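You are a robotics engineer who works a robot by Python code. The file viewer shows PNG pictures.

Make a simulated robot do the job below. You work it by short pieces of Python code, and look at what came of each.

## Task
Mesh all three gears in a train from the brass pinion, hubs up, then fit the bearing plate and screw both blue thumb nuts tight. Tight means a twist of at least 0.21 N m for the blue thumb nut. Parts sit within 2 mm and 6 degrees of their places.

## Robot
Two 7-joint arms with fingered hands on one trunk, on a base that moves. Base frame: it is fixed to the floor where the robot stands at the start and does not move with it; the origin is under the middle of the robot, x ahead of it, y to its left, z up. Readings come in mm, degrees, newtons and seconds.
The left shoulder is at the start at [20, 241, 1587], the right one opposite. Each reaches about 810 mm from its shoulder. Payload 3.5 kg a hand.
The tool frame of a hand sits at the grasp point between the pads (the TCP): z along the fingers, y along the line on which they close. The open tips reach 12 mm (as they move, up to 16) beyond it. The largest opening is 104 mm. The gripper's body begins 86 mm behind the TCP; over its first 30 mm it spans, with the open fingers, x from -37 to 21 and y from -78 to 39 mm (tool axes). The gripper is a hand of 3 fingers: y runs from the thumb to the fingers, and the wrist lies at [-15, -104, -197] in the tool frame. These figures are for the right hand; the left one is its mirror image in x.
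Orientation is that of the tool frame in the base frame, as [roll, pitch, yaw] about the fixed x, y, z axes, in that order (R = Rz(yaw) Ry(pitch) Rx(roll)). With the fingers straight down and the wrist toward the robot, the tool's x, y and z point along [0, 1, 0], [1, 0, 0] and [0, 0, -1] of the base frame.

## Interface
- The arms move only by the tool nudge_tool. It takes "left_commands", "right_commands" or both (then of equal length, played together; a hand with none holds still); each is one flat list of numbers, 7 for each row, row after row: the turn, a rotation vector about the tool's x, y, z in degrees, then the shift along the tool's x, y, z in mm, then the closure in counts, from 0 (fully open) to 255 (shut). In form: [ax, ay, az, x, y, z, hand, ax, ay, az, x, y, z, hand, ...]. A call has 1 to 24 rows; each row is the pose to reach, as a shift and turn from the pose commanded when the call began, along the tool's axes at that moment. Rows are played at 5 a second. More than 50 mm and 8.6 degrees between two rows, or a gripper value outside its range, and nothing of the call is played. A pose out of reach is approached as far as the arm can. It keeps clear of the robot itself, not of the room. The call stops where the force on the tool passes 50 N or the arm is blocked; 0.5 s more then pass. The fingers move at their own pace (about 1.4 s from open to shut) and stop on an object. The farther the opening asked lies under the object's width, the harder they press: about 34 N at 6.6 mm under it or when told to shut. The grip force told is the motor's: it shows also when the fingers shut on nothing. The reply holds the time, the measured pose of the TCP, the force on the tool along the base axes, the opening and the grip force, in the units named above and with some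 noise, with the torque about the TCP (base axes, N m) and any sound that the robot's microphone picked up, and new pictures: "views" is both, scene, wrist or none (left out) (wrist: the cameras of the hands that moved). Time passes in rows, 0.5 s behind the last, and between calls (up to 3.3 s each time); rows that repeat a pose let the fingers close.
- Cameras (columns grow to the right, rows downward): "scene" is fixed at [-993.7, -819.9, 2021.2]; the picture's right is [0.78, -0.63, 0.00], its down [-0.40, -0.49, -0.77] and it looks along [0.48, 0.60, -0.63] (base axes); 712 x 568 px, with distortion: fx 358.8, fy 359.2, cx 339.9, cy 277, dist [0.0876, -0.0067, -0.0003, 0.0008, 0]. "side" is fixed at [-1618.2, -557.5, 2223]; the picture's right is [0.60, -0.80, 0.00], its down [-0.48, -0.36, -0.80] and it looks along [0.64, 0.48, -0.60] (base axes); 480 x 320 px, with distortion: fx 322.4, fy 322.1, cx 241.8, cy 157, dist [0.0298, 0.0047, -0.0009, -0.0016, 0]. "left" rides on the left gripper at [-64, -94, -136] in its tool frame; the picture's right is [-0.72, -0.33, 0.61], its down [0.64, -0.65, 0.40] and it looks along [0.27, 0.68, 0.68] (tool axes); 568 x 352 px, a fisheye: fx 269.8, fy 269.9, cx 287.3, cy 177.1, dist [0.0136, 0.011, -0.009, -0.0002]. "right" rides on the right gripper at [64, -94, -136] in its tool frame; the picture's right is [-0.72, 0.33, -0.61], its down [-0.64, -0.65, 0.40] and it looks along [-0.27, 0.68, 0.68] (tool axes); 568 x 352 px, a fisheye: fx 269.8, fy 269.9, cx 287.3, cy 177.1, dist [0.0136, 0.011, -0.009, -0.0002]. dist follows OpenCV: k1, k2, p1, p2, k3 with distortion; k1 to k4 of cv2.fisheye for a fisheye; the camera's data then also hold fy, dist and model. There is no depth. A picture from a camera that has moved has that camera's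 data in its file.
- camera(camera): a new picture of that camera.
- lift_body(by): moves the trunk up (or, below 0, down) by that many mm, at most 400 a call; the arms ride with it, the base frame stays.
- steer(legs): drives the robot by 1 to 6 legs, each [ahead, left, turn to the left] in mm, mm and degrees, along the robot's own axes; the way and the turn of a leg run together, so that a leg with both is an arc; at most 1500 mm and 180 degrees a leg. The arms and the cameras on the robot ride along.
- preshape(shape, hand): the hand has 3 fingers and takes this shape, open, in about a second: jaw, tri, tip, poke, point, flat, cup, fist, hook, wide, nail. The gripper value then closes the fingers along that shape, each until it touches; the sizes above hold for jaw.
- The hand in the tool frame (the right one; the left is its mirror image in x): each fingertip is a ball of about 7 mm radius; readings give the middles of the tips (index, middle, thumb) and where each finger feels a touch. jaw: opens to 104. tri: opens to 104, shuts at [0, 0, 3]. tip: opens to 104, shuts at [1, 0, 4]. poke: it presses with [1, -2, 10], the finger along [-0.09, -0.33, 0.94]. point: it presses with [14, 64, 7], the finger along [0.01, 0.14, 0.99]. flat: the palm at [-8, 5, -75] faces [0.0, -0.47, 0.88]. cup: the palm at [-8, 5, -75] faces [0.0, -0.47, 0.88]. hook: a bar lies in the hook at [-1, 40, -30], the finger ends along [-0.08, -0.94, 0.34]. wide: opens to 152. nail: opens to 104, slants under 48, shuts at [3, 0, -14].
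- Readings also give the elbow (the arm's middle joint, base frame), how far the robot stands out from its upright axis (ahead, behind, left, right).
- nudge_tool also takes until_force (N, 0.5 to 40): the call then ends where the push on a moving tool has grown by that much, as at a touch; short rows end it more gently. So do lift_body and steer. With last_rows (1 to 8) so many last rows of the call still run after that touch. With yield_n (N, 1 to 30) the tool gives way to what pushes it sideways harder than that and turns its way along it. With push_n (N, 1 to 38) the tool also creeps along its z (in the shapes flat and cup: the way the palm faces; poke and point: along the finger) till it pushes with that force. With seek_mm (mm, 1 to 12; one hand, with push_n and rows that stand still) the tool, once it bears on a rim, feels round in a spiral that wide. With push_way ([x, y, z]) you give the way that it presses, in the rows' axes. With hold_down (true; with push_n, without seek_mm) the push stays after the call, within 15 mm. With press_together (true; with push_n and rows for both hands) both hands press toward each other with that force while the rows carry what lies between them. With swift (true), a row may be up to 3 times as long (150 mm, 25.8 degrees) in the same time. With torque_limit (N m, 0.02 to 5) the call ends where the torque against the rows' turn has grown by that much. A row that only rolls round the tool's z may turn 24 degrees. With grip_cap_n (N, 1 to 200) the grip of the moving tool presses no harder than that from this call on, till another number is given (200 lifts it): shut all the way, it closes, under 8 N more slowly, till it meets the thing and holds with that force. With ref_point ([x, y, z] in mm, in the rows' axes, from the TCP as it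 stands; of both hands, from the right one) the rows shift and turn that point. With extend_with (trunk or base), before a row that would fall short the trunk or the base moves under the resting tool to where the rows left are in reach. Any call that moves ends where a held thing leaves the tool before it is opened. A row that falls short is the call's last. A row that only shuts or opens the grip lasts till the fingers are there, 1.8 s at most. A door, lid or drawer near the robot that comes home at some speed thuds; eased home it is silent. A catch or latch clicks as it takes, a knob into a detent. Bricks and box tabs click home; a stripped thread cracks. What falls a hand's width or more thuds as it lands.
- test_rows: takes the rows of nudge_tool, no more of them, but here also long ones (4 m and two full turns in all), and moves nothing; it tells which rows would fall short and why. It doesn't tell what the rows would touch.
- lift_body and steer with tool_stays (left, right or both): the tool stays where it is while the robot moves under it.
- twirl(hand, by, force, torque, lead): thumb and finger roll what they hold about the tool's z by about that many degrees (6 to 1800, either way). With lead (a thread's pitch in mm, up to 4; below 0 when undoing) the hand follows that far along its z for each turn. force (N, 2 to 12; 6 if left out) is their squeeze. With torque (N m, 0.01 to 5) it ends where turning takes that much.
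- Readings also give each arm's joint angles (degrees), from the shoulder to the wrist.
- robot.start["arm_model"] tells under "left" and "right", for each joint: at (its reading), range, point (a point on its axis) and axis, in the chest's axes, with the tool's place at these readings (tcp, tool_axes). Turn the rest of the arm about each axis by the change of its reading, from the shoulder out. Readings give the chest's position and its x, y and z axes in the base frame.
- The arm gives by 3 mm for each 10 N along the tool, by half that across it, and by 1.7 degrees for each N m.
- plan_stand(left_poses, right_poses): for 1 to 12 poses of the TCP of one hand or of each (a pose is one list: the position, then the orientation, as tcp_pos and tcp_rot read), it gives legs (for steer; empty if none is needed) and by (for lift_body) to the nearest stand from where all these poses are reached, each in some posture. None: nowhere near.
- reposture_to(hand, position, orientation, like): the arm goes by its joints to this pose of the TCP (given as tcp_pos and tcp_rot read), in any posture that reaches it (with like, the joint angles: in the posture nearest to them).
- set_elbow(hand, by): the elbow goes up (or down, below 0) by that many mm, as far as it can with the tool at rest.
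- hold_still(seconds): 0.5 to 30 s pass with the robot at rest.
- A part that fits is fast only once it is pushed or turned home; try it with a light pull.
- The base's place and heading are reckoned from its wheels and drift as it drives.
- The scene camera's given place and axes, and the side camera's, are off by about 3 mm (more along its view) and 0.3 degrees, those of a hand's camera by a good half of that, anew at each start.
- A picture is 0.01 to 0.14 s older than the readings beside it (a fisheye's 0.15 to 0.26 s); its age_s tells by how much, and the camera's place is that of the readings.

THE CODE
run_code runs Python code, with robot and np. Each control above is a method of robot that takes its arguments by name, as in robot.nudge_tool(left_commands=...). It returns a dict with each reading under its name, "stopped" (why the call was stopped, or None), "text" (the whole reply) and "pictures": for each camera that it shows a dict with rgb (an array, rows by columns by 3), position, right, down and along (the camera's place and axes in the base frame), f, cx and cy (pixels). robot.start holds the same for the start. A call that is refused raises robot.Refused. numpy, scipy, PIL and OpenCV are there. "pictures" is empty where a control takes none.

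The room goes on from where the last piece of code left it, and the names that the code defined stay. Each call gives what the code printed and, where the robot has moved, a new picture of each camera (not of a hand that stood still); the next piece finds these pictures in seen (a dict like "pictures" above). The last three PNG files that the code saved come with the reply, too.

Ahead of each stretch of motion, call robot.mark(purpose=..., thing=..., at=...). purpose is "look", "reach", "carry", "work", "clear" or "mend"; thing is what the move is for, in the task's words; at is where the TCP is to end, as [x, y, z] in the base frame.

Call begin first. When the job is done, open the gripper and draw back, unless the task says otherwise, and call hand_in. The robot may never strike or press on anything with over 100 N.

Request:
begin()

```text
The code runs in /workdir/runs/start0.
time_s: 0.0
left_tcp_pos: [281.7, -30.5, 1125.2]
left_tcp_rot: [-180.0, -0.1, 90.0]
left_contact_force: [0.1, 0.8, 0.2]
left_moment: [0.03, 0.0, 0.01]
left_opening: 103.6
left_finger_force: 0.0
left_shape: jaw
left_fingertips: [[-4.9, 57.6, 3.6], [11.0, 58.6, 4.4], [0.3, -58.7, 2.3]]
left_joint angles: [6.1, 4.5, -65.0, 104.9, -26.1, -87.2, 63.5]
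left_elbow: [66.0, 241.1, 1286.3]
right_tcp_pos: [266.8, -342.5, 1172.8]
right_tcp_rot: [-179.9, -0.1, 89.9]
right_contact_force: [1.4, 0.4, -0.7]
right_moment: [0.0, -0.02, 0.0]
right_opening: 103.8
right_finger_force: 0.1
right_shape: jaw
right_fingertips: [[5.4, 58.1, 3.5], [-11.0, 59.1, 3.3], [-0.2, -58.3, 1.8]]
right_joint angles: [-24.3, 83.2, -29.7, 133.0, -1.7, -46.3, 85.2]
right_elbow: [22.6, -535.9, 1529.6]
trunk travel left (down, up): [-681.0, 73.0]
robot x, y, heading: [-1.1, 1.4, 0.2]
stands out: [358.0, 240.0, 307.0, 607.0]
chest position: [-0.3, 0.5, 1586.0]
chest axes: [[1.0, 0.0, -0.0013], [0.0, 1.0, 0.0], [0.0013, 0.0, 1.0]]
at 0 s; pictures: scene, right, left, side
```

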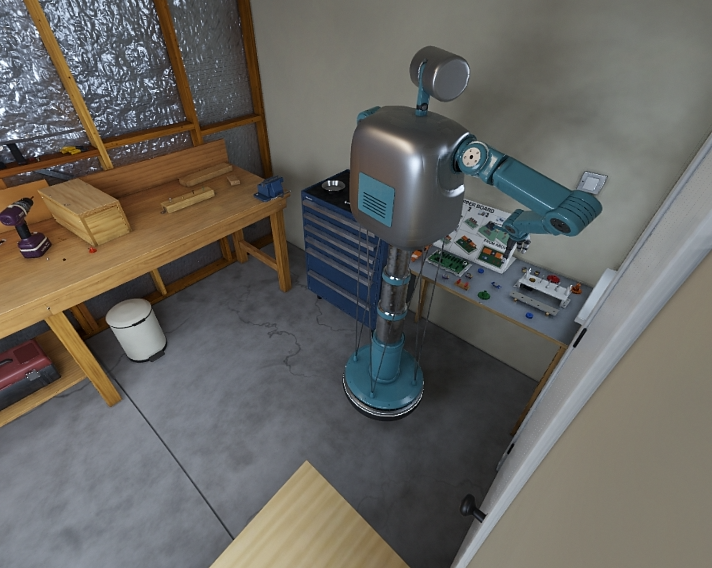

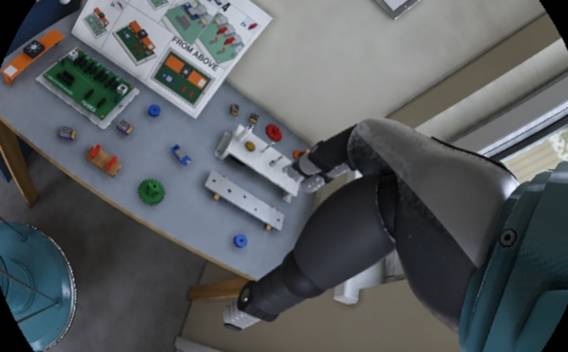

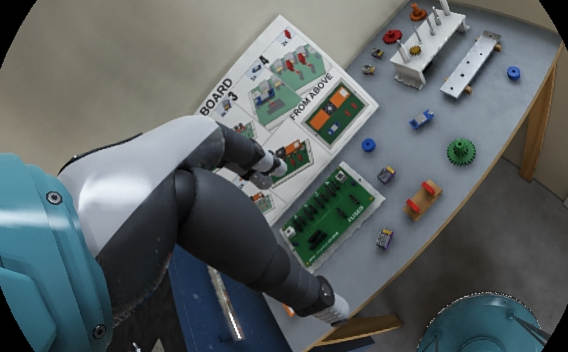

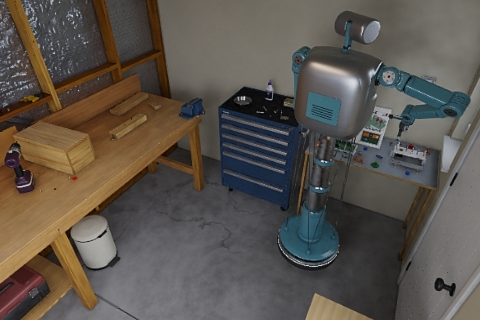

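```python
import cv2, os, pickle
from PIL import Image
S=robot.start
print(S.keys())
for k,p in S['pictures'].items():
    print(k,{a:(b if a!='rgb' else b.shape) for a,b in p.items()})
print(S['arm_model'])
def crop(p,x0,y0,x1,y1,s,fn):
    im=p['rgb'] if isinstance(p,dict) else p
    c=cv2.resize(im[y0:y1,x0:x1],None,fx=s,fy=s,interpolation=cv2.INTER_CUBIC)
    Image.fromarray(c).save(fn)
P=S['pictures']
crop(P['right'],120,80,340,270,5,'a.png')
crop(P['left'],340,0,560,190,5,'b.png')
crop(P['scene'],410,190,620,350,5,'c.png')
```

```text
dict_keys(['stopped', 'text', 'time_s', 'left_tcp_pos', 'left_tcp_rot', 'left_contact_force', 'left_moment', 'left_opening', 'left_finger_force', 'left_shape', 'left_fingertips', 'left_joint angles', 'left_elbow', 'right_tcp_pos', 'right_tcp_rot', 'right_contact_force', 'right_moment', 'right_opening', 'right_finger_force', 'right_shape', 'right_fingertips', 'right_joint angles', 'right_elbow', 'trunk travel left (down, up)', 'robot x, y, heading', 'stands out', 'chest position', 'chest axes', 'pictures', 'arm_model'])
scene {'position': array([-993.7, -819.9, 2021.2]), 'right': array([ 0.7794, -0.6265,  0.    ]), 'down': array([-0.3965, -0.4933, -0.7742]), 'along': array([ 0.485 ,  0.6034, -0.6329]), 'f': 358.8, 'cx': 339.9, 'cy': 277.0, 'fy': 359.2, 'dist': array([ 0.0876, -0.0067, -0.0003,  0.0008,  0.    ]), 'model': 'radial', 'age_s': 0.077, 'rgb': (568, 712, 3)}
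right {'position': array([ 171.8, -279.4, 1307.4]), 'right': array([ 0.3266, -0.719 ,  0.6134]), 'down': array([-0.6526, -0.6411, -0.404 ]), 'along': array([ 0.6837, -0.2683, -0.6786]), 'f': 269.8, 'cx': 287.3, 'cy': 177.1, 'fy': 269.9, 'dist': array([ 0.0136,  0.011 , -0.009 , -0.0002]), 'model': 'fisheye', 'age_s': 0.215, 'rgb': (352, 568, 3)}
left {'position': array([ 188.3,  -94.5, 1261.2]), 'right': array([-0.3259, -0.7193, -0.6136]), 'down': array([-0.6529,  0.6406, -0.4042]), 'along': array([ 0.6837,  0.2689, -0.6784]), 'f': 269.8, 'cx': 287.3, 'cy': 177.1, 'fy': 269.9, 'dist': array([ 0.0136,  0.011 , -0.009 , -0.0002]), 'model': 'fisheye', 'age_s': 0.178, 'rgb': (352, 568, 3)}
side {'position': array([-1618.2,  -557.5,  2223. ]), 'right': array([ 0.5962, -0.8028,  0.    ]), 'down': array([-0.4802, -0.3566, -0.8014]), 'along': array([ 0.6434,  0.4778, -0.5981]), 'f': 322.4, 'cx': 241.8, 'cy': 157.0, 'fy': 322.1, 'dist': array([ 0.0298,  0.0047, -0.0009, -0.0016,  0.    ]), 'model': 'radial', 'age_s': 0.065, 'rgb': (320, 480, 3)}
{'left': {'at': [6.06, 4.46, -65.04, 104.86, -26.07, -87.16, 63.47], 'range': [[-66.0, 170.0], [-23.0, 147.0], [-147.0, 147.0], [2.0, 144.0], [-164.0, 164.0], [-115.0, 115.0], [-172.0, 172.0]], 'point': [[20.0, 173.5, 0.0], [20.0, 240.5, 0.0], [29.5, 247.6, -89.7], [64.0, 238.0, -299.7], [104.4, 153.9, -307.0], [177.5, -15.3, -263.5], [210.6, -15.3, -307.4]], 'axis': [[0.0, -1.0, 0.0], [0.9944, 0.0, 0.1056], [-0.1052, -0.0777, 0.9914], [-0.8981, -0.4207, -0.1283], [-0.3857, 0.8936, -0.2296], [-0.7139, -0.4467, -0.5393], [-0.6029, 0.0002, 0.7978]], 'slides': [False, False, False, False, False, False, False], 'tcp': [282.2, -30.4, -460.6], 'tool_axes': [[0.0001, 1.0, -0.0002], [1.0, -0.0001, 0.0013], [0.0013, -0.0002, -1.0]]}, 'right': {'at':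 [-24.28, 83.18, -29.68, 133.05, -1.66, -46.32, 85.22], 'range': [[-66.0, 170.0], [-23.0, 147.0], [-147.0, 147.0], [2.0, 144.0], [-164.0, 164.0], [-115.0, 115.0], [-172.0, 172.0]], 'point': [[20.0, -173.5, 0.0], [20.0, -240.5, 0.0], [15.6, -330.4, -9.8], [22.2, -538.3, -55.8], [74.1, -493.8, -119.7], [162.0, -357.3, -217.1], [195.2, -357.3, -261.0]], 'axis': [[0.0, -1.0, 0.0], [-0.9116, 0.0, 0.4111], [-0.0488, -0.9929, -0.1082], [0.806, -0.1031, 0.5828], [0.4644, 0.7207, -0.5147], [0.7951, -0.0833, 0.6007], [0.6028, 0.0001, -0.7979]], 'slides': [False, False, False, False, False, False, False], 'tcp': [266.7, -342.2, -414.2], 'tool_axes': [[-0.0001, 1.0, 0.0], [1.0, 0.0001, 0.0013], [0.0013, 0.0, -1.0]]}}
at 0 s; pictures: a.png, b.png, c.png
```

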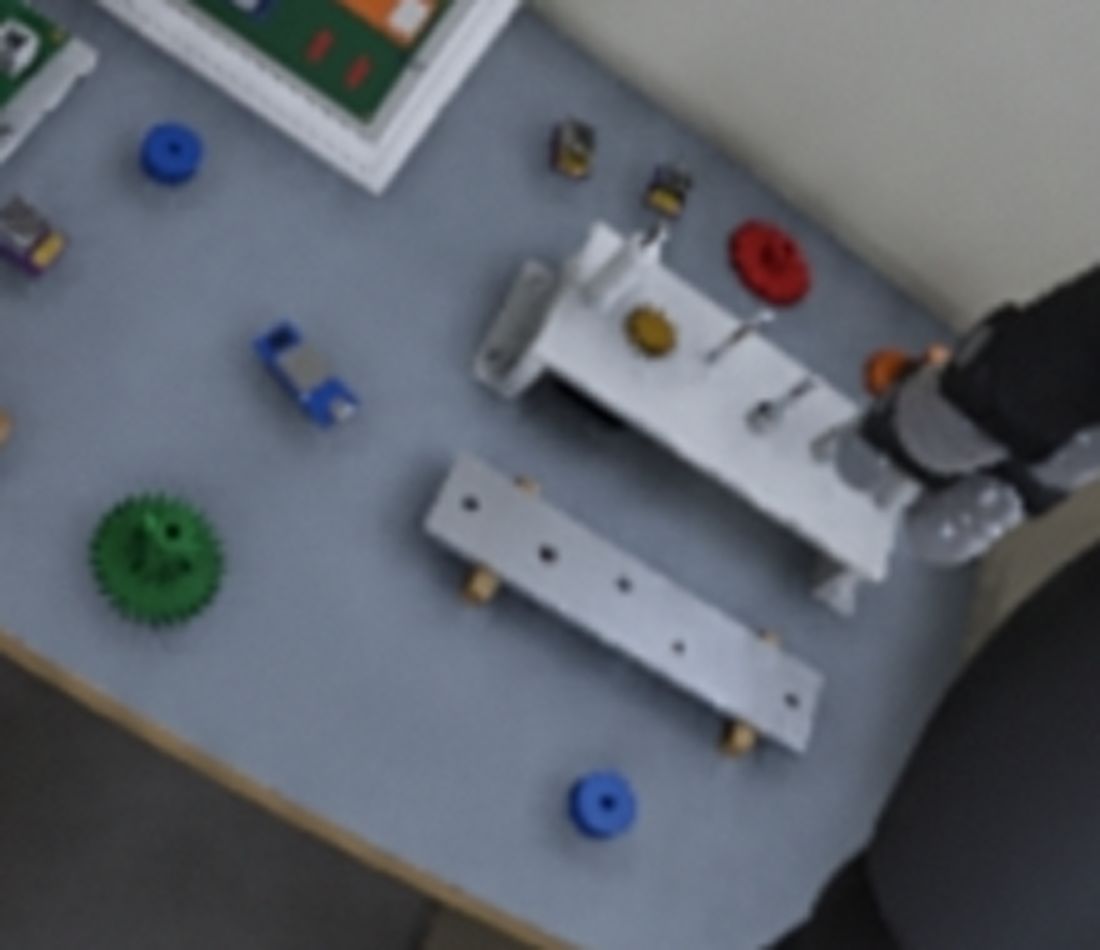

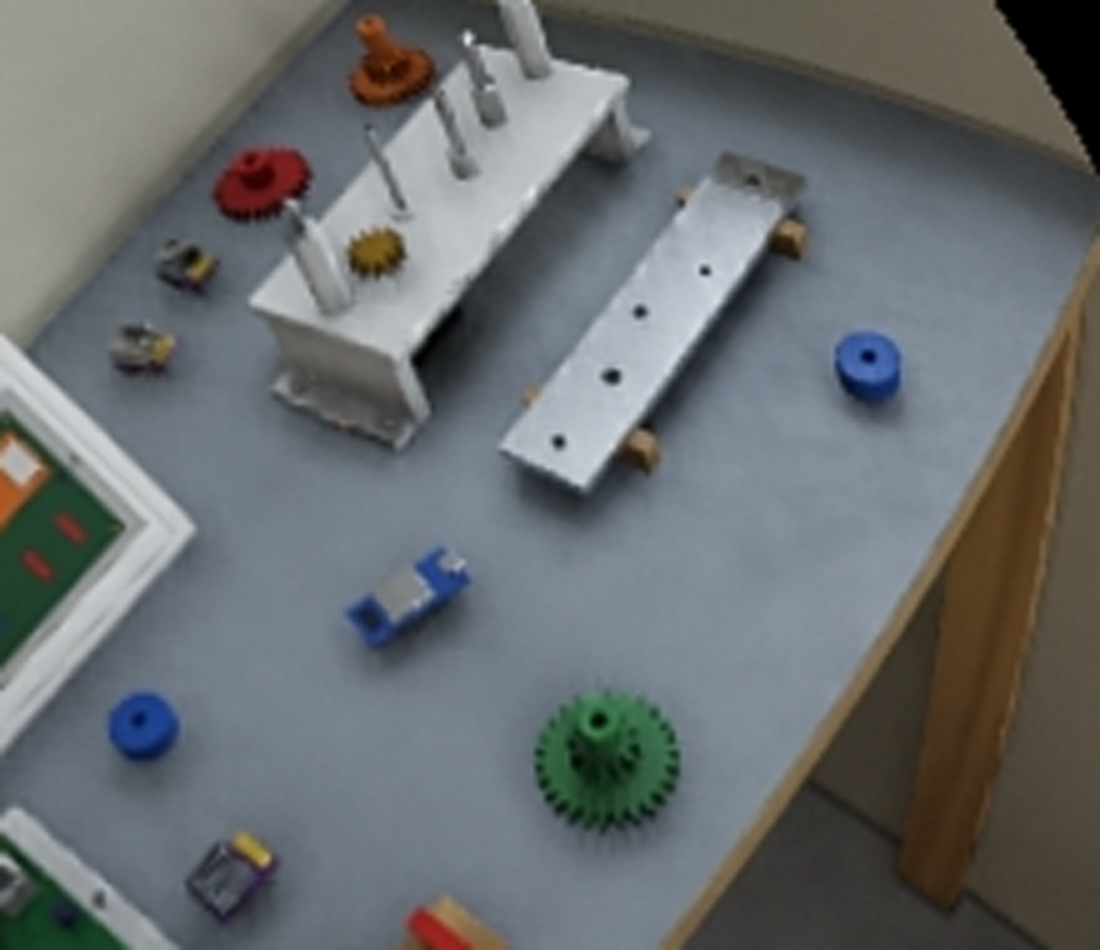

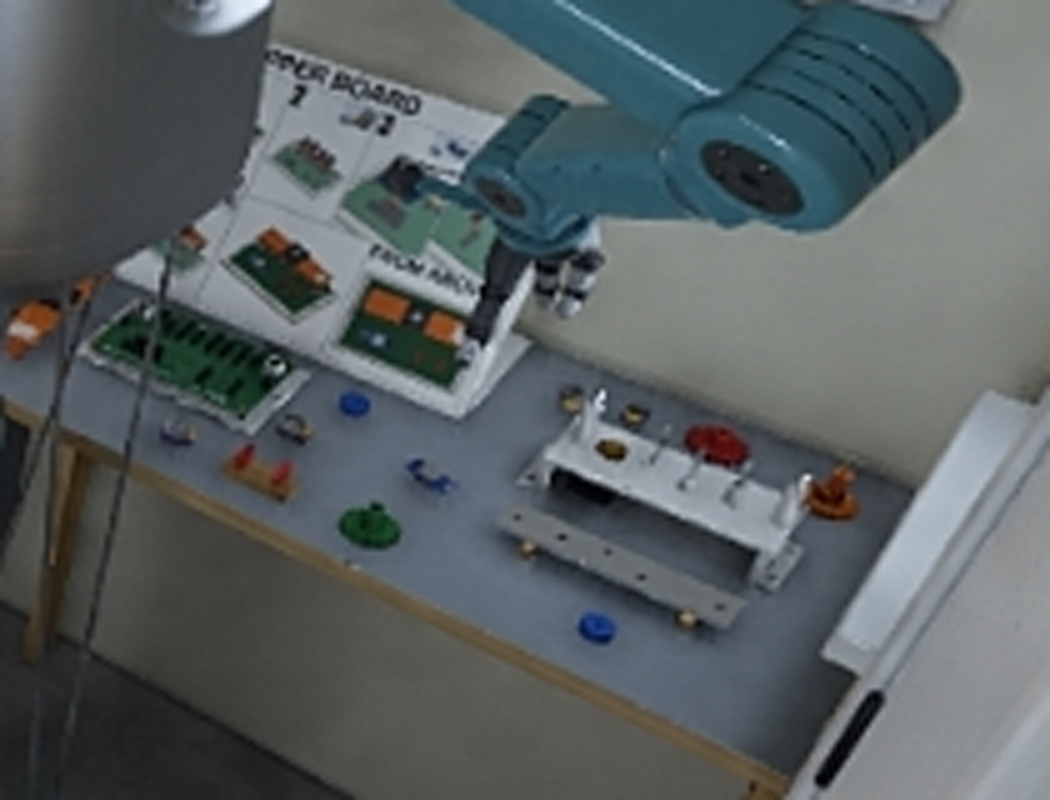

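```python
from scipy.spatial.transform import Rotation as Rot
from scipy.optimize import least_squares
def Rcam(p): 
    M=np.array([p['right'],p['down'],p['along']],float)
    u,s,vt=np.linalg.svd(M); return u@vt
def proj(p,X):
    X=np.atleast_2d(np.array(X,float)); c=(X-p['position'])@Rcam(p).T
    d=p['dist']
    if p['model']=='fisheye':
        r=np.hypot(c[:,0],c[:,1]); th=np.arctan2(r,c[:,2])
        td=th*(1+d[0]*th**2+d[1]*th**4+d[2]*th**6+d[3]*th**8)
        x=c[:,0]/np.maximum(r,1e-9)*td; y=c[:,1]/np.maximum(r,1e-9)*td
    else:
        a=c[:,0]/c[:,2]; b=c[:,1]/c[:,2]; r2=a*a+b*b
        k=1+d[0]*r2+d[1]*r2**2+d[4]*r2**3
        x=a*k+2*d[2]*a*b+d[3]*(r2+2*a*a); y=b*k+d[2]*(r2+2*b*b)+2*d[3]*a*b
    return np.stack([x*p['f']+p['cx'],y*p['fy']+p['cy']],1)
def ray(p,uv):
    K=np.array([[p['f'],0,p['cx']],[0,p['fy'],p['cy']],[0,0,1.]])
    u=np.array(uv,float).reshape(-1,1,2)
    if p['model']=='fisheye':
        x=(u[:,0,0]-p['cx'])/p['f']; y=(u[:,0,1]-p['cy'])/p['fy']; td=np.hypot(x,y); th=td.copy(); d=p['dist']
        for i in range(20): th=td/(1+d[0]*th**2+d[1]*th**4+d[2]*th**6+d[3]*th**8)
        v=np.stack([x/np.maximum(td,1e-9)*np.sin(th),y/np.maximum(td,1e-9)*np.sin(th),np.cos(th)],1)
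    else:
        n=cv2.undistortPoints(u,K,np.array(p['dist'],float)).reshape(-1,2)
        v=np.c_[n,np.ones(len(n))]; v/=np.linalg.norm(v,axis=1)[:,None]
    v=v@Rcam(p)
    return v[0] if len(v)==1 else v
def onz(p,uv,z):
    v=ray(p,uv); 
    if v.ndim==1: return p['position']+v*(z-p['position'][2])/v[2]
    return p['position']+v*((z-p['position'][2])/v[:,2])[:,None]
def tri(obs):
    A=np.zeros((3,3));b=np.zeros(3)
    for p,uv in obs:
        v=ray(p,uv);M=np.eye(3)-np.outer(v,v);A+=M;b+=M@p['position']
    X=np.linalg.solve(A,b)
    f=lambda X:np.concatenate([proj(p,X)[0]-np.array(uv) for p,uv in obs])
    r=least_squares(f,X)
    return np.round(r.x,1),np.round(r.fun,2)
def avg(cam,n=8):
    ps=[robot.camera(camera=cam)['pictures'][cam] for i in range(n)]
    p=dict(ps[-1]); p['rgb']=np.clip(np.mean([q['rgb'].astype(float) for q in ps],0)+.5,0,255).astype(np.uint8)
    for k in ['position','right','down','along']: p[k]=np.mean([q[k] for q in ps],0)
    return p
# crop pixel -> image pixel
def c2i(x0,y0,s): return lambda u,v:((u+.5)/s-.5+x0,(v+.5)/s-.5+y0)
fa=c2i(120,80,5);fb=c2i(340,0,5);fc=c2i(410,190,5)
pts={'nutA':((174,148),(138,719),(354,400)),'nutB':((607,803),(868,356),(598,622)),'greenTop':((172,530),(598,720),(379,509)),
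'h1':((470,503),(558,441),(517,518)),'h2':((547,553),(611,376),(563,537)),'h3':((624,584),(640,312),(609,552)),'h4':((678,647),(705,271),(642,577)),'h5':((792,699),(752,180),(720,607)),
'pinion':((652,329),(376,248),(611,447)),'redTop':((776,250),(250,160),(722,432)),'orangeTop':((936,354),(370,23),(843,470)),
's1top':((768,316),(369,127),(668,428)),'s1bot':((711,357),(402,213),(652,462)),'s2top':((812,384),(438,90),None),'p1top':((660,230),(291,205),(602,393)),
'c1':((600,222),(250,301),None),'c2':((533,350),(399,358),(545,452)),'c3':((881,580),(629,80),(768,555))}
for k,(a,b,c) in pts.items():
    o=[(P['right'],fa(*a)),(P['left'],fb(*b))]
    print(k,*tri(o), tri(o+[(P['scene'],fc(*c))]) if c else '')
r=robot.camera(camera='right'); print(r['text'])
```

```text
nutA [ 549.6 -113.3  816.9] [ 0.79 -1.06  0.89  0.85] (array([ 542.2, -113.4,  826.1]), array([-0.26, -1.84,  1.05,  0.69,  1.93,  1.28]))
nutB [ 435.  -443.4  818.2] [ 0.81 -1.16  1.01  0.85] (array([ 428.8, -436.8,  828.8]), array([-0.39, -1.81,  1.61,  0.39,  1.36,  0.33]))
greenTop [ 399.6 -235.1  834.5] [ 0.81 -1.    0.83  0.83] (array([ 396.8, -233.8,  839.9]), array([ 0.02, -1.54,  1.09,  0.71,  1.49,  0.79]))
h1 [ 506.5 -321.7  823.1] [ 0.8  -1.09  0.93  0.85] (array([ 499.5, -318. ,  832.3]), array([-0.36, -1.76,  1.4 ,  0.58,  1.74,  0.41]))
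h2 [ 511.9 -362.   823.5] [ 0.73 -1.01  0.86  0.77] (array([ 505.2, -357.9,  832.4]), array([-0.26, -1.63,  1.31,  0.4 ,  1.16,  0.47]))
h3 [ 526.8 -399.5  822.1] [ 0.7  -0.98  0.83  0.74] (array([ 519.3, -394.4,  831.7]), array([-0.3 , -1.6 ,  1.32,  0.3 ,  1.03,  0.42]))
h4 [ 518.  -436.1  823.1] [ 0.68 -0.96  0.82  0.71] (array([ 510.6, -430.3,  832.6]), array([-0.34, -1.53,  1.33,  0.32,  1.09,  0.2 ]))
h5 [ 535.7 -498.3  823.4] [ 0.61 -0.88  0.76  0.64] (array([ 528.1, -491.4,  832.6]), array([-0.34, -1.33,  1.27,  0.32,  1.01, -0.11]))
pinion [ 618.4 -336.2  863.9] [ 0.64 -0.9   0.77  0.68] (array([ 608.8, -332.2,  873. ]), array([-0.35, -1.6 ,  1.19,  0.21,  1.02,  0.61]))
redTop [ 763.3 -369.2  834.6] [ 1.02 -1.46  1.26  1.09] (array([ 760.3, -368.1,  837.5]), array([ 0.95, -1.7 ,  1.26,  0.84, -0.16,  0.57]))
orangeTop [ 763.5 -475.3  855.4] [ 0.5  -0.69  0.6   0.52] (array([ 760.6, -473.7,  858. ]), array([ 0.42, -0.9 ,  0.61,  0.3 , -0.11,  0.44]))
s1top [ 640.7 -371.5  899. ] [ 0.72 -1.02  0.87  0.76] (array([ 627.8, -365.6,  909.5]), array([-0.57, -1.85,  1.46,  0.19,  1.36,  0.43]))
s1bot [ 642.6 -369.7  849.6] [ 0.14 -0.2   0.18  0.15] (array([ 629.9, -363.9,  861.7]), array([-0.95, -1.08,  0.66, -0.53,  0.83,  0.91]))
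s2top [ 628.7 -406.9  898.4] [ 0.99 -1.39  1.2   1.04] 
p1top [ 617.4 -306.3  913.7] [ 0.64 -0.92  0.78  0.68] (array([ 610.4, -303.9,  919.9]), array([-0.06, -1.55,  1.02,  0.21,  0.62,  0.95]))
c1 [ 658.4 -285.1  854.5] [ 0.51 -0.74  0.63  0.55] 
c2 [ 572.  -300.1  851.2] [ 0.8  -1.11  0.94  0.84] (array([ 561.8, -296.2,  862.9]), array([-0.38, -2.09,  1.4 ,  0.15,  1.05,  1.38]))
c3 [ 607.5 -503.2  849.5] [ 0.51 -0.72  0.61  0.53] (array([ 593.3, -492.4,  862.7]), array([-0.97, -1.36,  1.44,  0.1 ,  1.59, -0.51]))
taken
at 0 s; pictures: none, as the robot has not moved
```

```python
A0={c:avg(c,10) for c in ['scene','right','left','side']}
print(A0['right']['position'],P['right']['position'])
crop(A0['scene'],380,60,712,460,3.4,'a.png')
crop(A0['right'],0,0,568,352,2.4,'b.png')
crop(A0['side'],280,0,480,320,4,'c.png')
```

```text
[ 171.8 -279.4 1307.4] [ 171.8 -279.4 1307.4]
at 0 s; pictures: a.png, b.png, c.png
```

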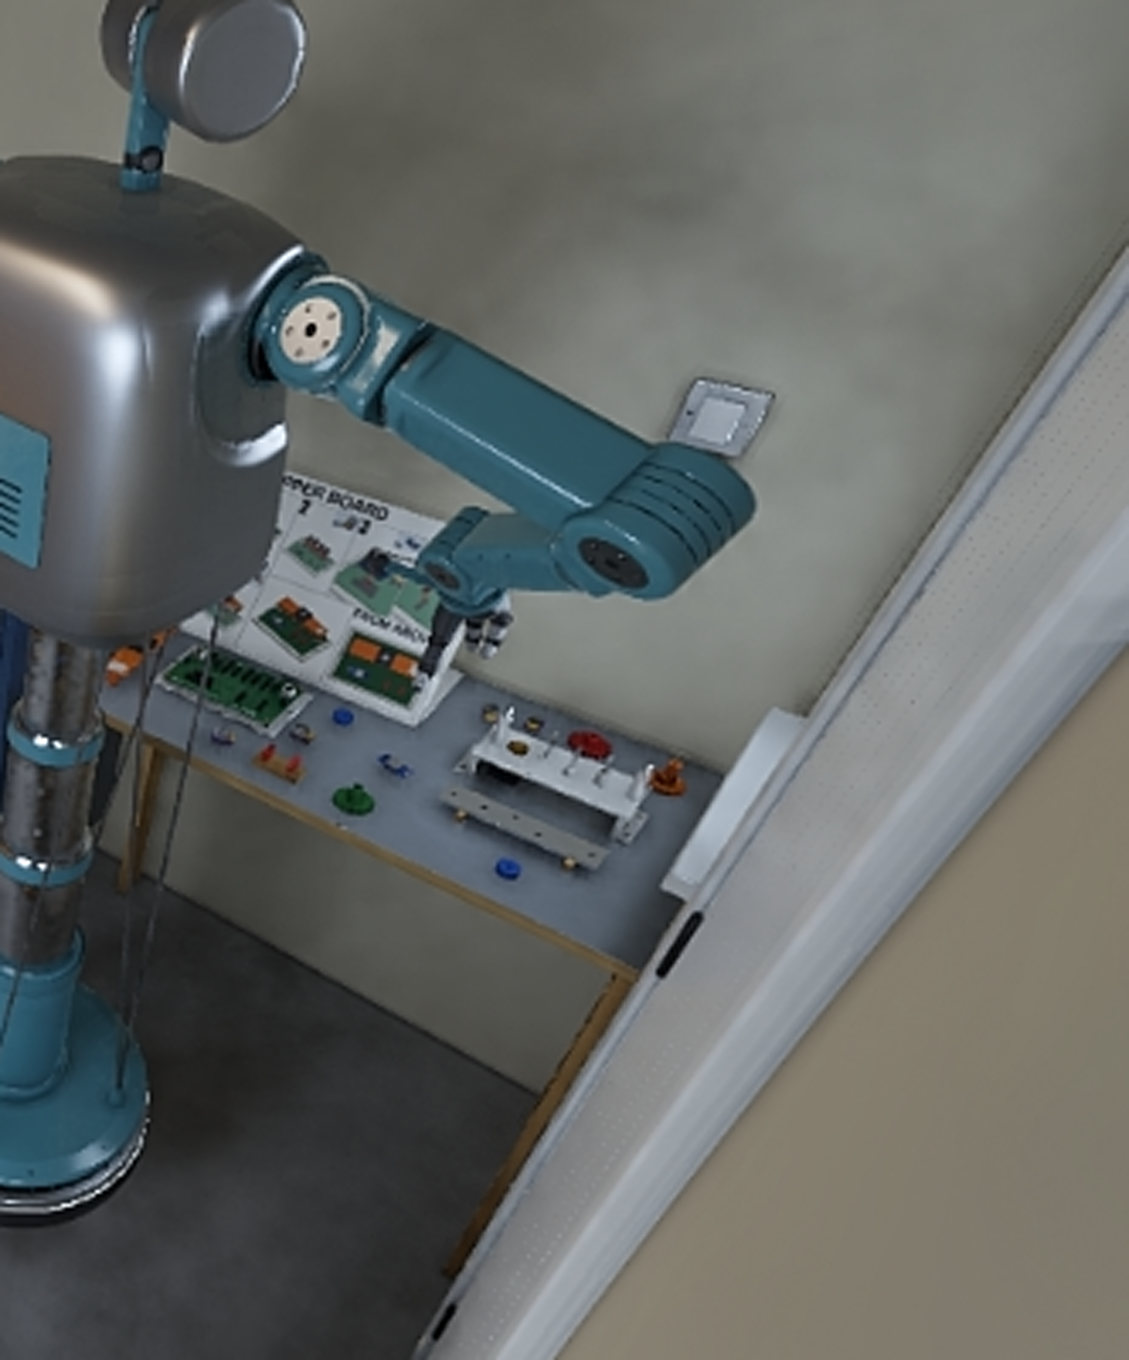

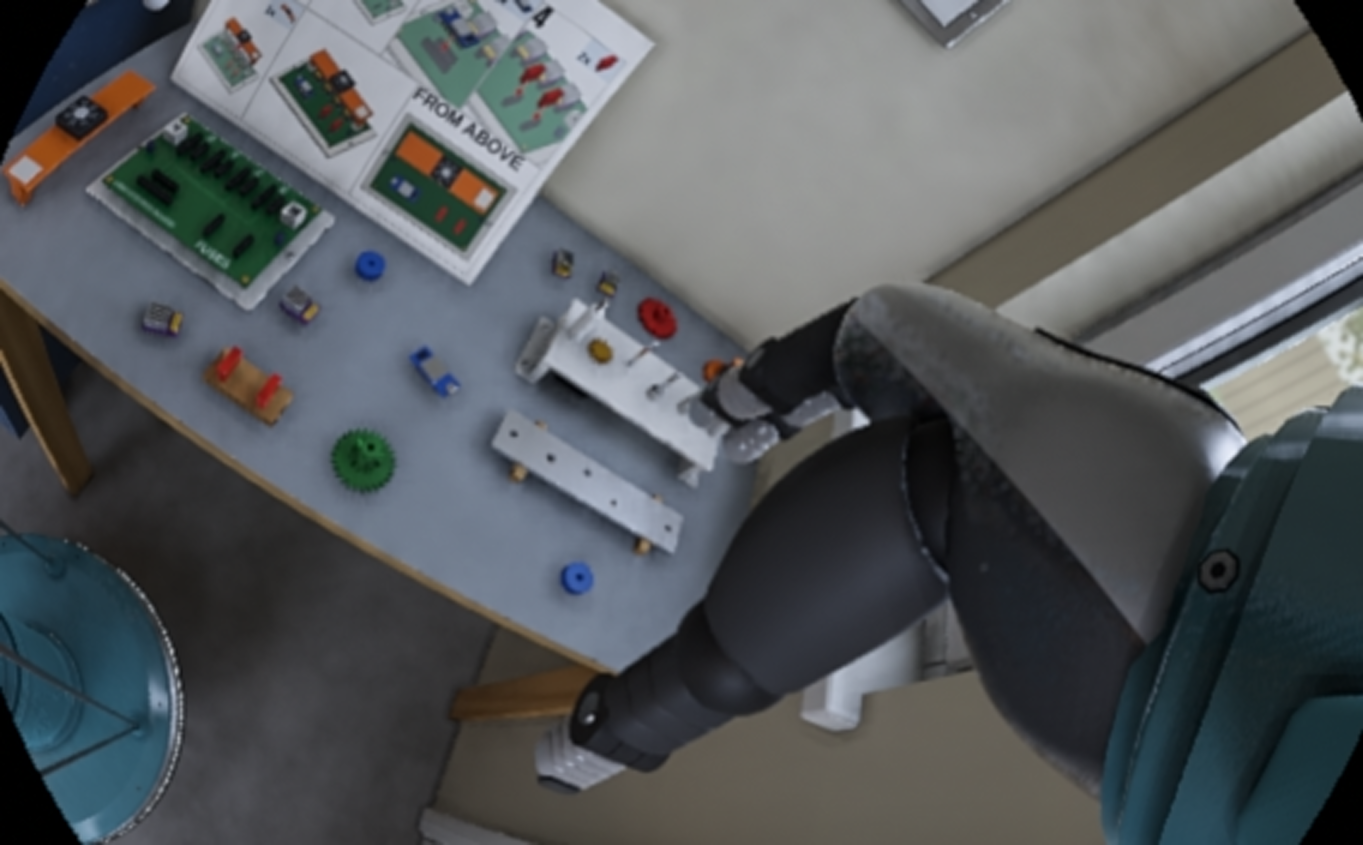

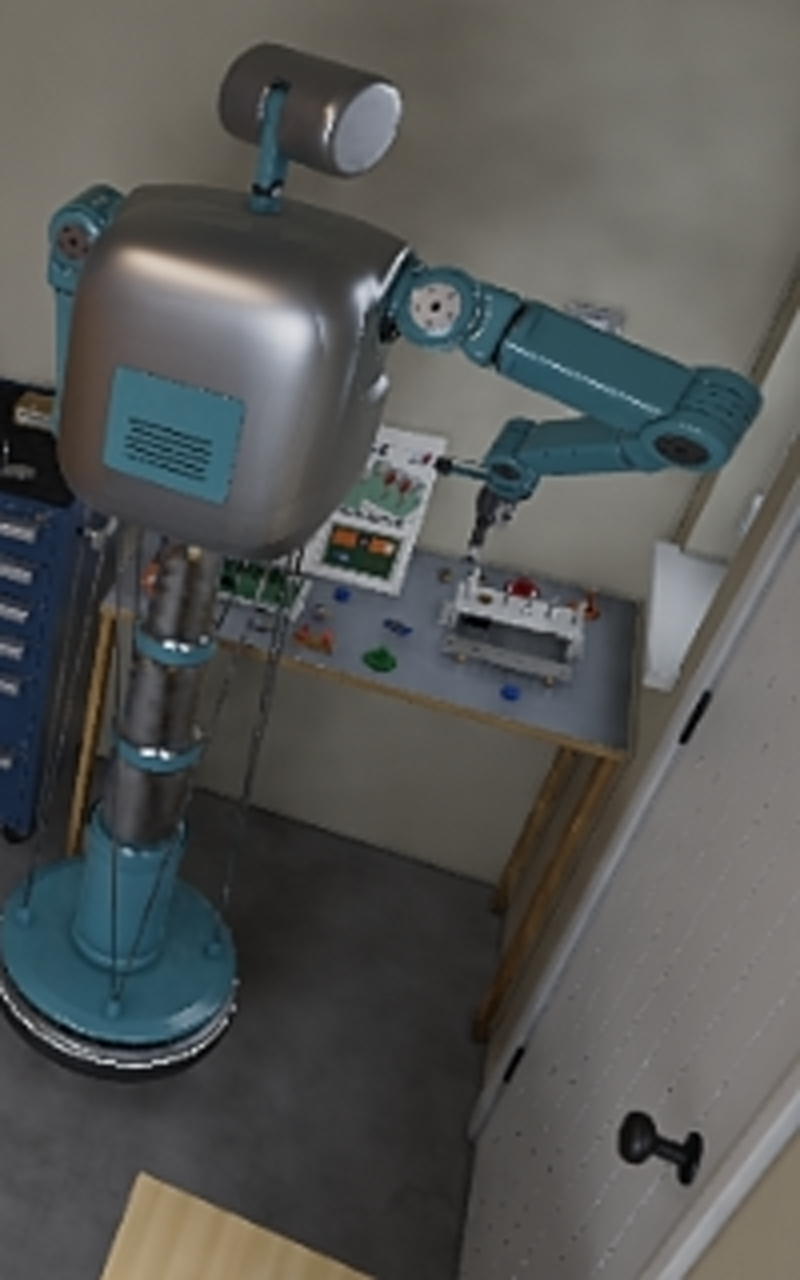

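```python
fs=c2i(380,60,3.4);fr=c2i(0,0,2.4);fd=c2i(280,0,4)
sc,rt,lf,sd=A0['scene'],A0['right'],A0['left'],A0['side']
print('table front-right',onz(sd,fd(628,752),812),'back right',onz(sd,fd(640,602),812),'front-left',onz(sd,fd(102,606),812))
print('scene front',onz(sc,fs(636,968),812),onz(sc,fs(110,712),812),'back',onz(sc,fs(722,774),812),onz(sc,fs(470,676),812))
print('right cam front',onz(rt,fr(610,668),812),onz(rt,fr(10,280),812),'back',onz(rt,fr(545,197),812),onz(rt,fr(740,345),812))
print('sill near',tri([(sc,fs(663,882)),(sd,fd(645,677)),(rt,fr(808,705))]),'sill far',tri([(sc,fs(773,709)),(sd,fd(654,543))]))
print('wall floor',onz(sd,fd(470,1140),0),onz(sd,fd(497,885),0),onz(sd,fd(190,790),0),onz(rt,fr(425,805),0))
print('sign corner',tri([(rt,fr(654,44)),(sd,fd(447,437))]),onz(rt,fr(470,284),812))
print('switch',tri([(sc,fs(733,457)),(rt,fr(950,46))]))
print(np.abs(A0['right']['rgb'].astype(int)-P['right']['rgb']).mean())
poses=[[397,-234,835,180,0,90],[761,-369,830,180,0,90],[761,-474,845,180,0,90],[630,-367,950,180,0,90],[620,-480,950,180,0,90],[432,-440,820,180,0,90],[545,-113,820,180,0,90],[515,-400,825,180,0,90]]
r=robot.plan_stand(right_poses=poses); print(r['text'])
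```

```text
table front-right [ 382.005044   -634.84676843  812.        ] back right [ 847.42198716 -565.00753387  812.        ] front-left [241.75684008 232.33342091 812.        ]
scene front [ 396.27327439 -613.95695937  812.        ] [282.01835418 139.99992673 812.        ] back [ 855.14235379 -512.02041284  812.        ] [ 805.14497934 -159.90350768  812.        ]
right cam front [ 379.2689022  -509.88232531  812.        ] [283.70888161  99.1176488  812.        ] back [ 797.47682567 -174.61980839  812.        ] [ 846.84895377 -487.26110006  812.        ]
sill near (array([ 373.9, -601.1,  966.7]), array([ 1.46,  0.18, -1.48, -1.36, -0.46,  0.34])) sill far (array([ 740.9, -543. , 1001.2]), array([-0.08,  0.89, -0.07, -1.41]))
wall floor [ 182.98155784 -668.87007504    0.        ] [ 870.78465346 -538.83137973    0.        ] [743.05095564 146.99436594   0.        ] [ 239.05997207 -657.31871867    0.        ]
sign corner (array([ 808.4, -161.9, 1047.1]), array([ 0.14,  0.06, -0.43,  0.01])) [ 612.88367943 -194.63966255  812.        ]
switch (array([ 809.3, -358.3, 1259.8]), array([ 0.61,  1.86,  0.16, -1.02]))
1.9927393432565088
legs: [[150.0, -75.0, 0.0], [0.0, 0.0, 30.0]]
by: -300.0
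at 0 s; pictures: scene, side
```

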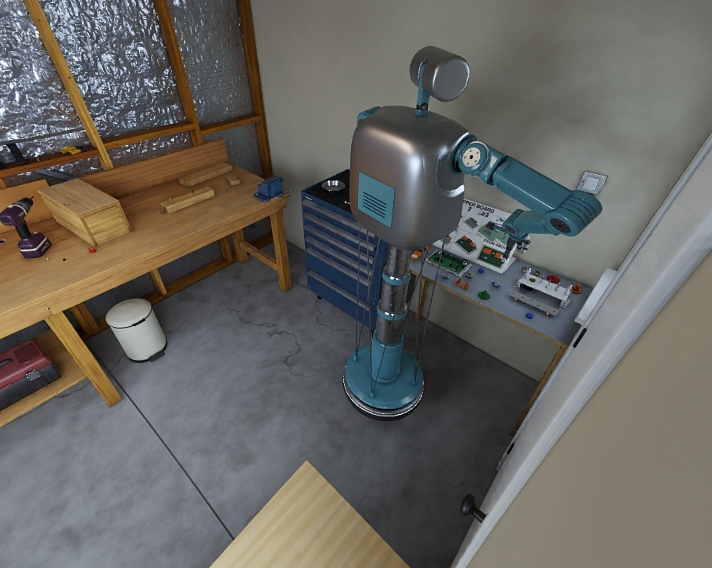

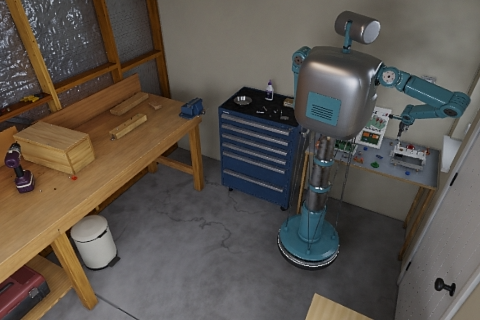

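```python
AM=S['arm_model']
def fk(side,q,full=False):
    m=AM[side]; R=np.eye(3); t=np.zeros(3); pts=[]
    for i in range(7):
        a=np.array(m['axis'][i]);a=a/np.linalg.norm(a); p=np.array(m['point'][i])
        pts.append(R@p+t)
        Ri=Rot.from_rotvec(a*np.radians(q[i]-m['at'][i])).as_matrix()
        t=R@(p-Ri@p)+t; R=R@Ri
    X=R@np.array(m['tcp'])+t; T=R@np.array(m['tool_axes']).T
    return (X,T,np.array(pts)) if full else (X,T)
def Rz(d): return Rot.from_euler('z',d,degrees=True).as_matrix()
def RPY(r): return Rot.from_euler('xyz',r,degrees=True).as_matrix()
def down(yaw): return RPY([180,0,yaw])
def ik(side,stand,X,T,q0=None,w=0.02):
    bx,by,hd,cz=stand; B=Rz(hd); Xc=B.T@(np.array(X,float)-[bx,by,cz]); Tc=B.T@T
    m=AM[side]; lo,hi=np.array(m['range']).T; mid=(lo+hi)/2; half=(hi-lo)/2
    q0=np.array(m['at'] if q0 is None else q0,float)
    def f(q):
        x,t=fk(side,q); 
        return np.r_[x-Xc,Rot.from_matrix(t@Tc.T).as_rotvec()*300,w*50*((q-mid)/half)**3]
    r=least_squares(f,np.clip(q0,lo+1,hi-1),bounds=(lo,hi),max_nfev=60)
    x,t,pts=fk(side,r.x,True)
    pts=pts@B.T+[bx,by,cz]
    return r.x,np.linalg.norm(r.fun[:6]),np.min(np.minimum(r.x-lo,hi-r.x)),pts
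uu=np.array([np.cos(np.radians(9.2)),np.sin(np.radians(9.2)),0]);vv=np.array([-uu[1],uu[0],0])
tg={'orange':([761,-474,850],80),'red':([761,-369,830],85),'green':([397,-234,835],90),'s1':([635,-368,940],90),'s3':([640,-440,900],90),'nutA':([545,-113,820],100),'nutB':([432,-440,820],90),'plate99':([517,-405,825],99),'plate-81':([517,-405,825],-81),'fit99':([630,-395,915],99),'fit-81':([630,-395,915],-81)}
import time
for stand in [(150,-75,30,1286),(130,-100,10,1286),(130,-150,10,1286),(130,-60,0,1286),(130,-150,20,1320)]:
    print(stand)
    for k,(X,y) in tg.items():
        best=None
        seeds=[None] if y>0 else [[20,40,-20,70,a,b,c] for a in(-90,0,90) for b in (-80,80) for c in (-120,120)]
        for s in seeds:
            r=ik('right',stand,X,down(y),s)
            sc_=r[1]*10-r[2]
            if best is None or sc_<best[0]: best=(sc_,r)
        q,e,mg,pts=best[1]
        print('  ',k,np.round(q),'err %.1f margin %.0f'%(e,mg),'elbow',np.round(pts[3]),'v %.0f'%(pts[3]@vv))
```

```text
(150, -75, 30, 1286)
   orange [ -6.  83. -36.  80.  39. -24.  75.] err 0.0 margin 60 elbow [ 452. -522. 1232.] v -588
   red [ -1.  69. -28.  87.  29. -40.  67.] err 0.0 margin 57 elbow [ 447. -501. 1165.] v -566
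   green [-29.  55. -53. 140. -34. -88. 104.] err 0.0 margin 4 elbow [ 336. -515. 1109.] v -562
   s1 [  7. 109. -59. 128.  10. -39. 115.] err 0.0 margin 16 elbow [ 439. -525. 1360.] v -588
   s3 [ 27. 106. -86. 115.  -2. -27. 118.] err 0.0 margin 29 elbow [ 417. -543. 1335.] v -603
   nutA [ -2.  39. -42. 121.  -9. -79.  73.] err 0.0 margin 23 elbow [ 385. -419. 1039.] v -475
   nutB [-14.  91. -88. 123. -48. -66. 156.] err 0.0 margin 16 elbow [ 434. -537. 1263.] v -600
   plate99 [ -0.  95. -83. 121. -39. -48. 143.] err 0.0 margin 23 elbow [ 442. -534. 1283.] v -598
   plate-81 [ 28.  80. -74.  95. -83.  77.  29.] err 0.0 margin 38 elbow [ 471. -505. 1221.] v -574
   fit99 [  5. 109. -65. 121. -10. -28. 125.] err 0.0 margin 23 elbow [ 440. -525. 1358.] v -589
   fit-81 [ 82.   5. 114.  79.  61.  84. -56.] err 0.0 margin 28 elbow [ 567. -170. 1231.] v -259
(130, -100, 10, 1286)
   orange [ 37.  41. -32.  56.  35. -46.  25.] err 0.0 margin 54 elbow [ 383. -487. 1109.] v -542
   red [ 40.  35. -44.  59.  29. -47.  37.] err 0.0 margin 57 elbow [ 397. -454. 1099.] v -512
   green [-19.  33. -41. 133. -22. -78.  63.] err 0.0 margin 11 elbow [ 153. -492. 1031.] v -510
   s1 [ 34.  65. -52. 112.  35. -62.  59.] err 0.0 margin 32 elbow [ 333. -577. 1176.] v -623
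   s3 [ 17.  66. -35. 102.  37. -50.  47.] err 0.0 margin 42 elbow [ 298. -589. 1163.] v -629
   nutA [ 12.  14. -45. 101.  -8. -74.  48.] err 0.0 margin 37 elbow [ 282. -373. 1000.] v -414
   nutB [ -4.  84. -62. 124. -18. -46. 109.] err 0.0 margin 20 elbow [ 253. -624. 1227.] v -657
   plate99 [ -0.  73. -46. 115.   9. -39.  72.] err 0.0 margin 29 elbow [ 260. -608. 1178.] v -642
   plate-81 [  64.   47. -102.   72.  -81.   89.   25.] err 0.0 margin 26 elbow [ 425. -497. 1183.] v -559
   fit99 [ 18.  65. -36. 107.  40. -53.  41.] err 0.0 margin 37 elbow [ 303. -585. 1159.] v -626
   fit-81 [ 77.  -5. 107.  38.  64. 100. -31.] err 0.0 margin 15 elbow [ 481. -285. 1210.] v -358
(130, -150, 10, 1286)
   orange [ 38.  39. -38.  61.  30. -50.  36.] err 0.0 margin 59 elbow [ 388. -527. 1106.] v -583
   red [ 42.  31. -50.  60.  25. -50.  45.] err 0.0 margin 54 elbow [ 408. -483. 1099.] v -542
   green [-19.  19. -41. 129. -29. -80.  55.] err 0.0 margin 15 elbow [ 132. -477. 1004.] v -492
   s1 [ 38.  58. -55. 113.  30. -70.  63.] err 0.0 margin 31 elbow [ 356. -601. 1155.] v -651
   s3 [ 18.  59. -35. 105.  31. -59.  49.] err 0.0 margin 39 elbow [ 309. -616. 1132.] v -658
   nutA [ 18.   8. -50.  94. -10. -75.  53.] err 0.0 margin 31 elbow [ 302. -386. 1004.] v -430
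   nutB [ -8.  75. -54. 127. -12. -55.  97.] err 0.0 margin 17 elbow [ 244. -664. 1184.] v -694
   plate99 [  2.  65. -45. 117.   8. -49.  68.] err 0.0 margin 27 elbow [ 262. -639. 1139.] v -672
   plate-81 [  65.   42. -103.   73.  -79.   88.   31.] err 0.0 margin 27 elbow [ 439. -522. 1178.] v -585
   fit99 [ 31.  63. -52. 109.  34. -57.  51.] err 0.0 margin 35 elbow [ 333. -620. 1160.] v -665
   fit-81 [ 79. -10. 111.  38.  62. 100. -25.] err 0.0 margin 13 elbow [ 477. -309. 1216.] v -381
(130, -60, 0, 1286)
   orange [ 60.  21. -41.  12.  52. -33.  -6.] err 1.4 margin 10 elbow [ 412. -389. 1161.] v -450
   red [ 54.  20. -54.  33.  42. -37.  19.] err 0.0 margin 31 elbow [ 394. -383. 1127.] v -441
   green [ -9.  40. -46. 131. -12. -74.  61.] err 0.0 margin 13 elbow [ 133. -479. 1042.] v -494
   s1 [ 45.  55. -57. 100.  40. -60.  46.] err 0.0 margin 44 elbow [ 296. -534. 1160.] v -574
   s3 [ 31.  54. -41.  88.  44. -52.  28.] err 0.0 margin 56 elbow [ 269. -533. 1132.] v -569
   nutA [ 17.  14. -49.  97.  -2. -69.  43.] err 0.0 margin 37 elbow [ 257. -353. 1008.] v -390
   nutB [  0.  78. -53. 116.  -0. -35.  83.] err 0.0 margin 28 elbow [ 168. -591. 1202.] v -610
   plate99 [  4.  61. -37. 105.  30. -39.  37.] err 0.0 margin 39 elbow [ 186. -556. 1126.] v -578
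   plate-81 [  67.   33. -106.   55.  -81.   92.   13.] err 0.0 margin 23 elbow [ 394. -442. 1176.] v -500
   fit99 [ 32.  54. -42.  95.  46. -54.  23.] err 0.0 margin 49 elbow [ 271. -532. 1132.] v -568
   fit-81 [  75.   11. -105.   11.  -81.  106.   -9.] err 21.4 margin 9 elbow [ 439. -332. 1200.] v -398
(130, -150, 20, 1320)
   orange [ 21.  49. -28.  67.  29. -45.  43.] err 0.0 margin 65 elbow [ 398. -539. 1133.] v -596
   red [ 28.  40. -38.  67.  21. -48.  50.] err 0.0 margin 63 elbow [ 417. -492. 1115.] v -552
   green [-23.  26. -41. 125. -33. -78.  71.] err 0.0 margin 19 elbow [ 184. -506. 1054.] v -529
   s1 [ 16.  69. -42. 117.  24. -64.  73.] err 0.0 margin 27 elbow [ 378. -608. 1204.] v -660
   s3 [  1.  74. -34. 108.  24. -47.  71.] err 0.0 margin 36 elbow [ 353. -628. 1221.] v -676
   nutA [ 14.  17. -51.  96. -11. -73.  64.] err 0.0 margin 40 elbow [ 338. -404. 1039.] v -453
   nutB [-30.  73. -43. 123. -26. -55. 113.] err 0.0 margin 21 elbow [ 296. -647. 1218.] v -686
   plate99 [-11.  71. -45. 116.  -8. -45.  92.] err 0.0 margin 28 elbow [ 323. -632. 1200.] v -675
   plate-81 [ 54.  53. -95.  78. -83.  83.  32.] err 0.0 margin 32 elbow [ 460. -525. 1198.] v -592
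   fit99 [  0.  70. -29. 113.  26. -50.  60.] err 0.0 margin 31 elbow [ 351. -622. 1203.] v -670
   fit-81 [  73.   44. -105.   55.  -71.   96.   20.] err 0.0 margin 19 elbow [ 507. -468. 1244.] v -543
at 0 s; pictures: none, as the robot has not moved
```

```python
# cables / chest extent
print('cable foot',tri([(sc,fs(119,1092)),(sd,fd(213,947))]))
for z in (800,900,1000,1100,1200): print(z,np.round(proj(sc,[[0,0,z]])),np.round(proj(sd,[[0,0,z]])))
crop(A0['scene'],330,180,480,430,5,'a.png'); crop(A0['side'],260,100,380,280,6,'b.png')
tg={'orange':([761,-474,850],[70,85]),'orangeUp':([761,-474,990],[70,85]),'green':([397,-234,835],[90,120,150]),'greenUp':([420,-250,900],[90,120,150]),'s1':([635,-368,950],[80,99]),'s3':([640,-440,900],[90]),'nutA':([545,-113,820],[100,120]),'nutB':([432,-440,820],[70,90]),'nutBup':([470,-440,930],[70,90]),'plate-81':([517,-405,825],[-81]),'plateUp':([517,-405,930],[-81]),'fit99':([630,-395,940],[99])}
t0=time.time()
for ub,vb,hd,cz in [(100,-70,30,1300),(100,-70,20,1300),(110,-70,20,1330),(120,-70,15,1330),(110,-70,25,1350),(90,-70,25,1300)]:
    b=uu*ub+vv*vb; stand=(b[0],b[1],hd,cz); out=[]
    for k,(X,ys) in tg.items():
        best=None
        for y in ys:
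            s=None if y>0 else [50,55,-95,78,-83,83,30]
            r=ik('right',stand,X,down(y),s); sc_=r[1]*10-r[2]
            if best is None or sc_<best[0]: best=(sc_,r,y)
        out.append('%s y%d e%.0f m%.0f'%(k,best[2],best[1][1],best[1][2]))
    print(np.round(stand),' | '.join(out))
print(time.time()-t0)
```

```text
cable foot (array([  78.3, -150.5,  291.5]), array([ 0.07,  1.21, -0.47, -1.59]))
800 [[394. 307.]] [[319. 182.]]
900 [[396. 292.]] [[321. 170.]]
1000 [[398. 275.]] [[324. 158.]]
1100 [[400. 257.]] [[326. 145.]]
1200 [[403. 238.]] [[329. 131.]]
[ 110.  -53.   30. 1300.] orange y70 e0 m62 | orangeUp y70 e0 m52 | green y150 e0 m15 | greenUp y150 e0 m6 | s1 y99 e0 m28 | s3 y90 e0 m41 | nutA y120 e0 m29 | nutB y90 e0 m13 | nutBup y90 e0 m13 | plate-81 y-81 e0 m36 | plateUp y-81 e0 m25 | fit99 y99 e0 m31
[ 110.  -53.   20. 1300.] orange y70 e0 m51 | orangeUp y85 e0 m64 | green y150 e0 m17 | greenUp y150 e0 m9 | s1 y99 e0 m34 | s3 y90 e0 m46 | nutA y120 e0 m36 | nutB y90 e0 m28 | nutBup y90 e0 m13 | plate-81 y-81 e0 m29 | plateUp y-81 e0 m19 | fit99 y99 e0 m36
[ 120.  -52.   20. 1330.] orange y70 e0 m47 | orangeUp y85 e0 m70 | green y150 e0 m22 | greenUp y150 e0 m13 | s1 y99 e0 m35 | s3 y90 e0 m48 | nutA y120 e0 m41 | nutB y90 e0 m30 | nutBup y90 e0 m17 | plate-81 y-81 e0 m32 | plateUp y-81 e0 m23 | fit99 y99 e0 m38
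[ 130.  -50.   15. 1330.] orange y70 e0 m44 | orangeUp y85 e0 m63 | green y150 e0 m23 | greenUp y150 e0 m14 | s1 y99 e0 m37 | s3 y90 e0 m50 | nutA y120 e0 m43 | nutB y90 e0 m33 | nutBup y90 e0 m17 | plate-81 y-81 e0 m31 | plateUp y-81 e0 m22 | fit99 y99 e0 m39
[ 120.  -52.   25. 1350.] orange y70 e0 m48 | orangeUp y85 e0 m67 | green y150 e0 m25 | greenUp y150 e0 m15 | s1 y99 e0 m35 | s3 y90 e0 m49 | nutA y120 e0 m42 | nutB y70 e0 m27 | nutBup y90 e0 m19 | plate-81 y-81 e0 m37 | plateUp y-81 e0 m27 | fit99 y99 e0 m38
[ 100.  -55.   25. 1300.] orange y70 e0 m54 | orangeUp y85 e0 m67 | green y150 e0 m17 | greenUp y150 e0 m8 | s1 y99 e0 m33 | s3 y90 e0 m45 | nutA y120 e0 m35 | nutB y90 e0 m22 | nutBup y90 e0 m14 | plate-81 y-81 e0 m31 | plateUp y-81 e0 m20 | fit99 y99 e0 m35
11.888277769088745
at 0 s; pictures: a.png, b.png
```

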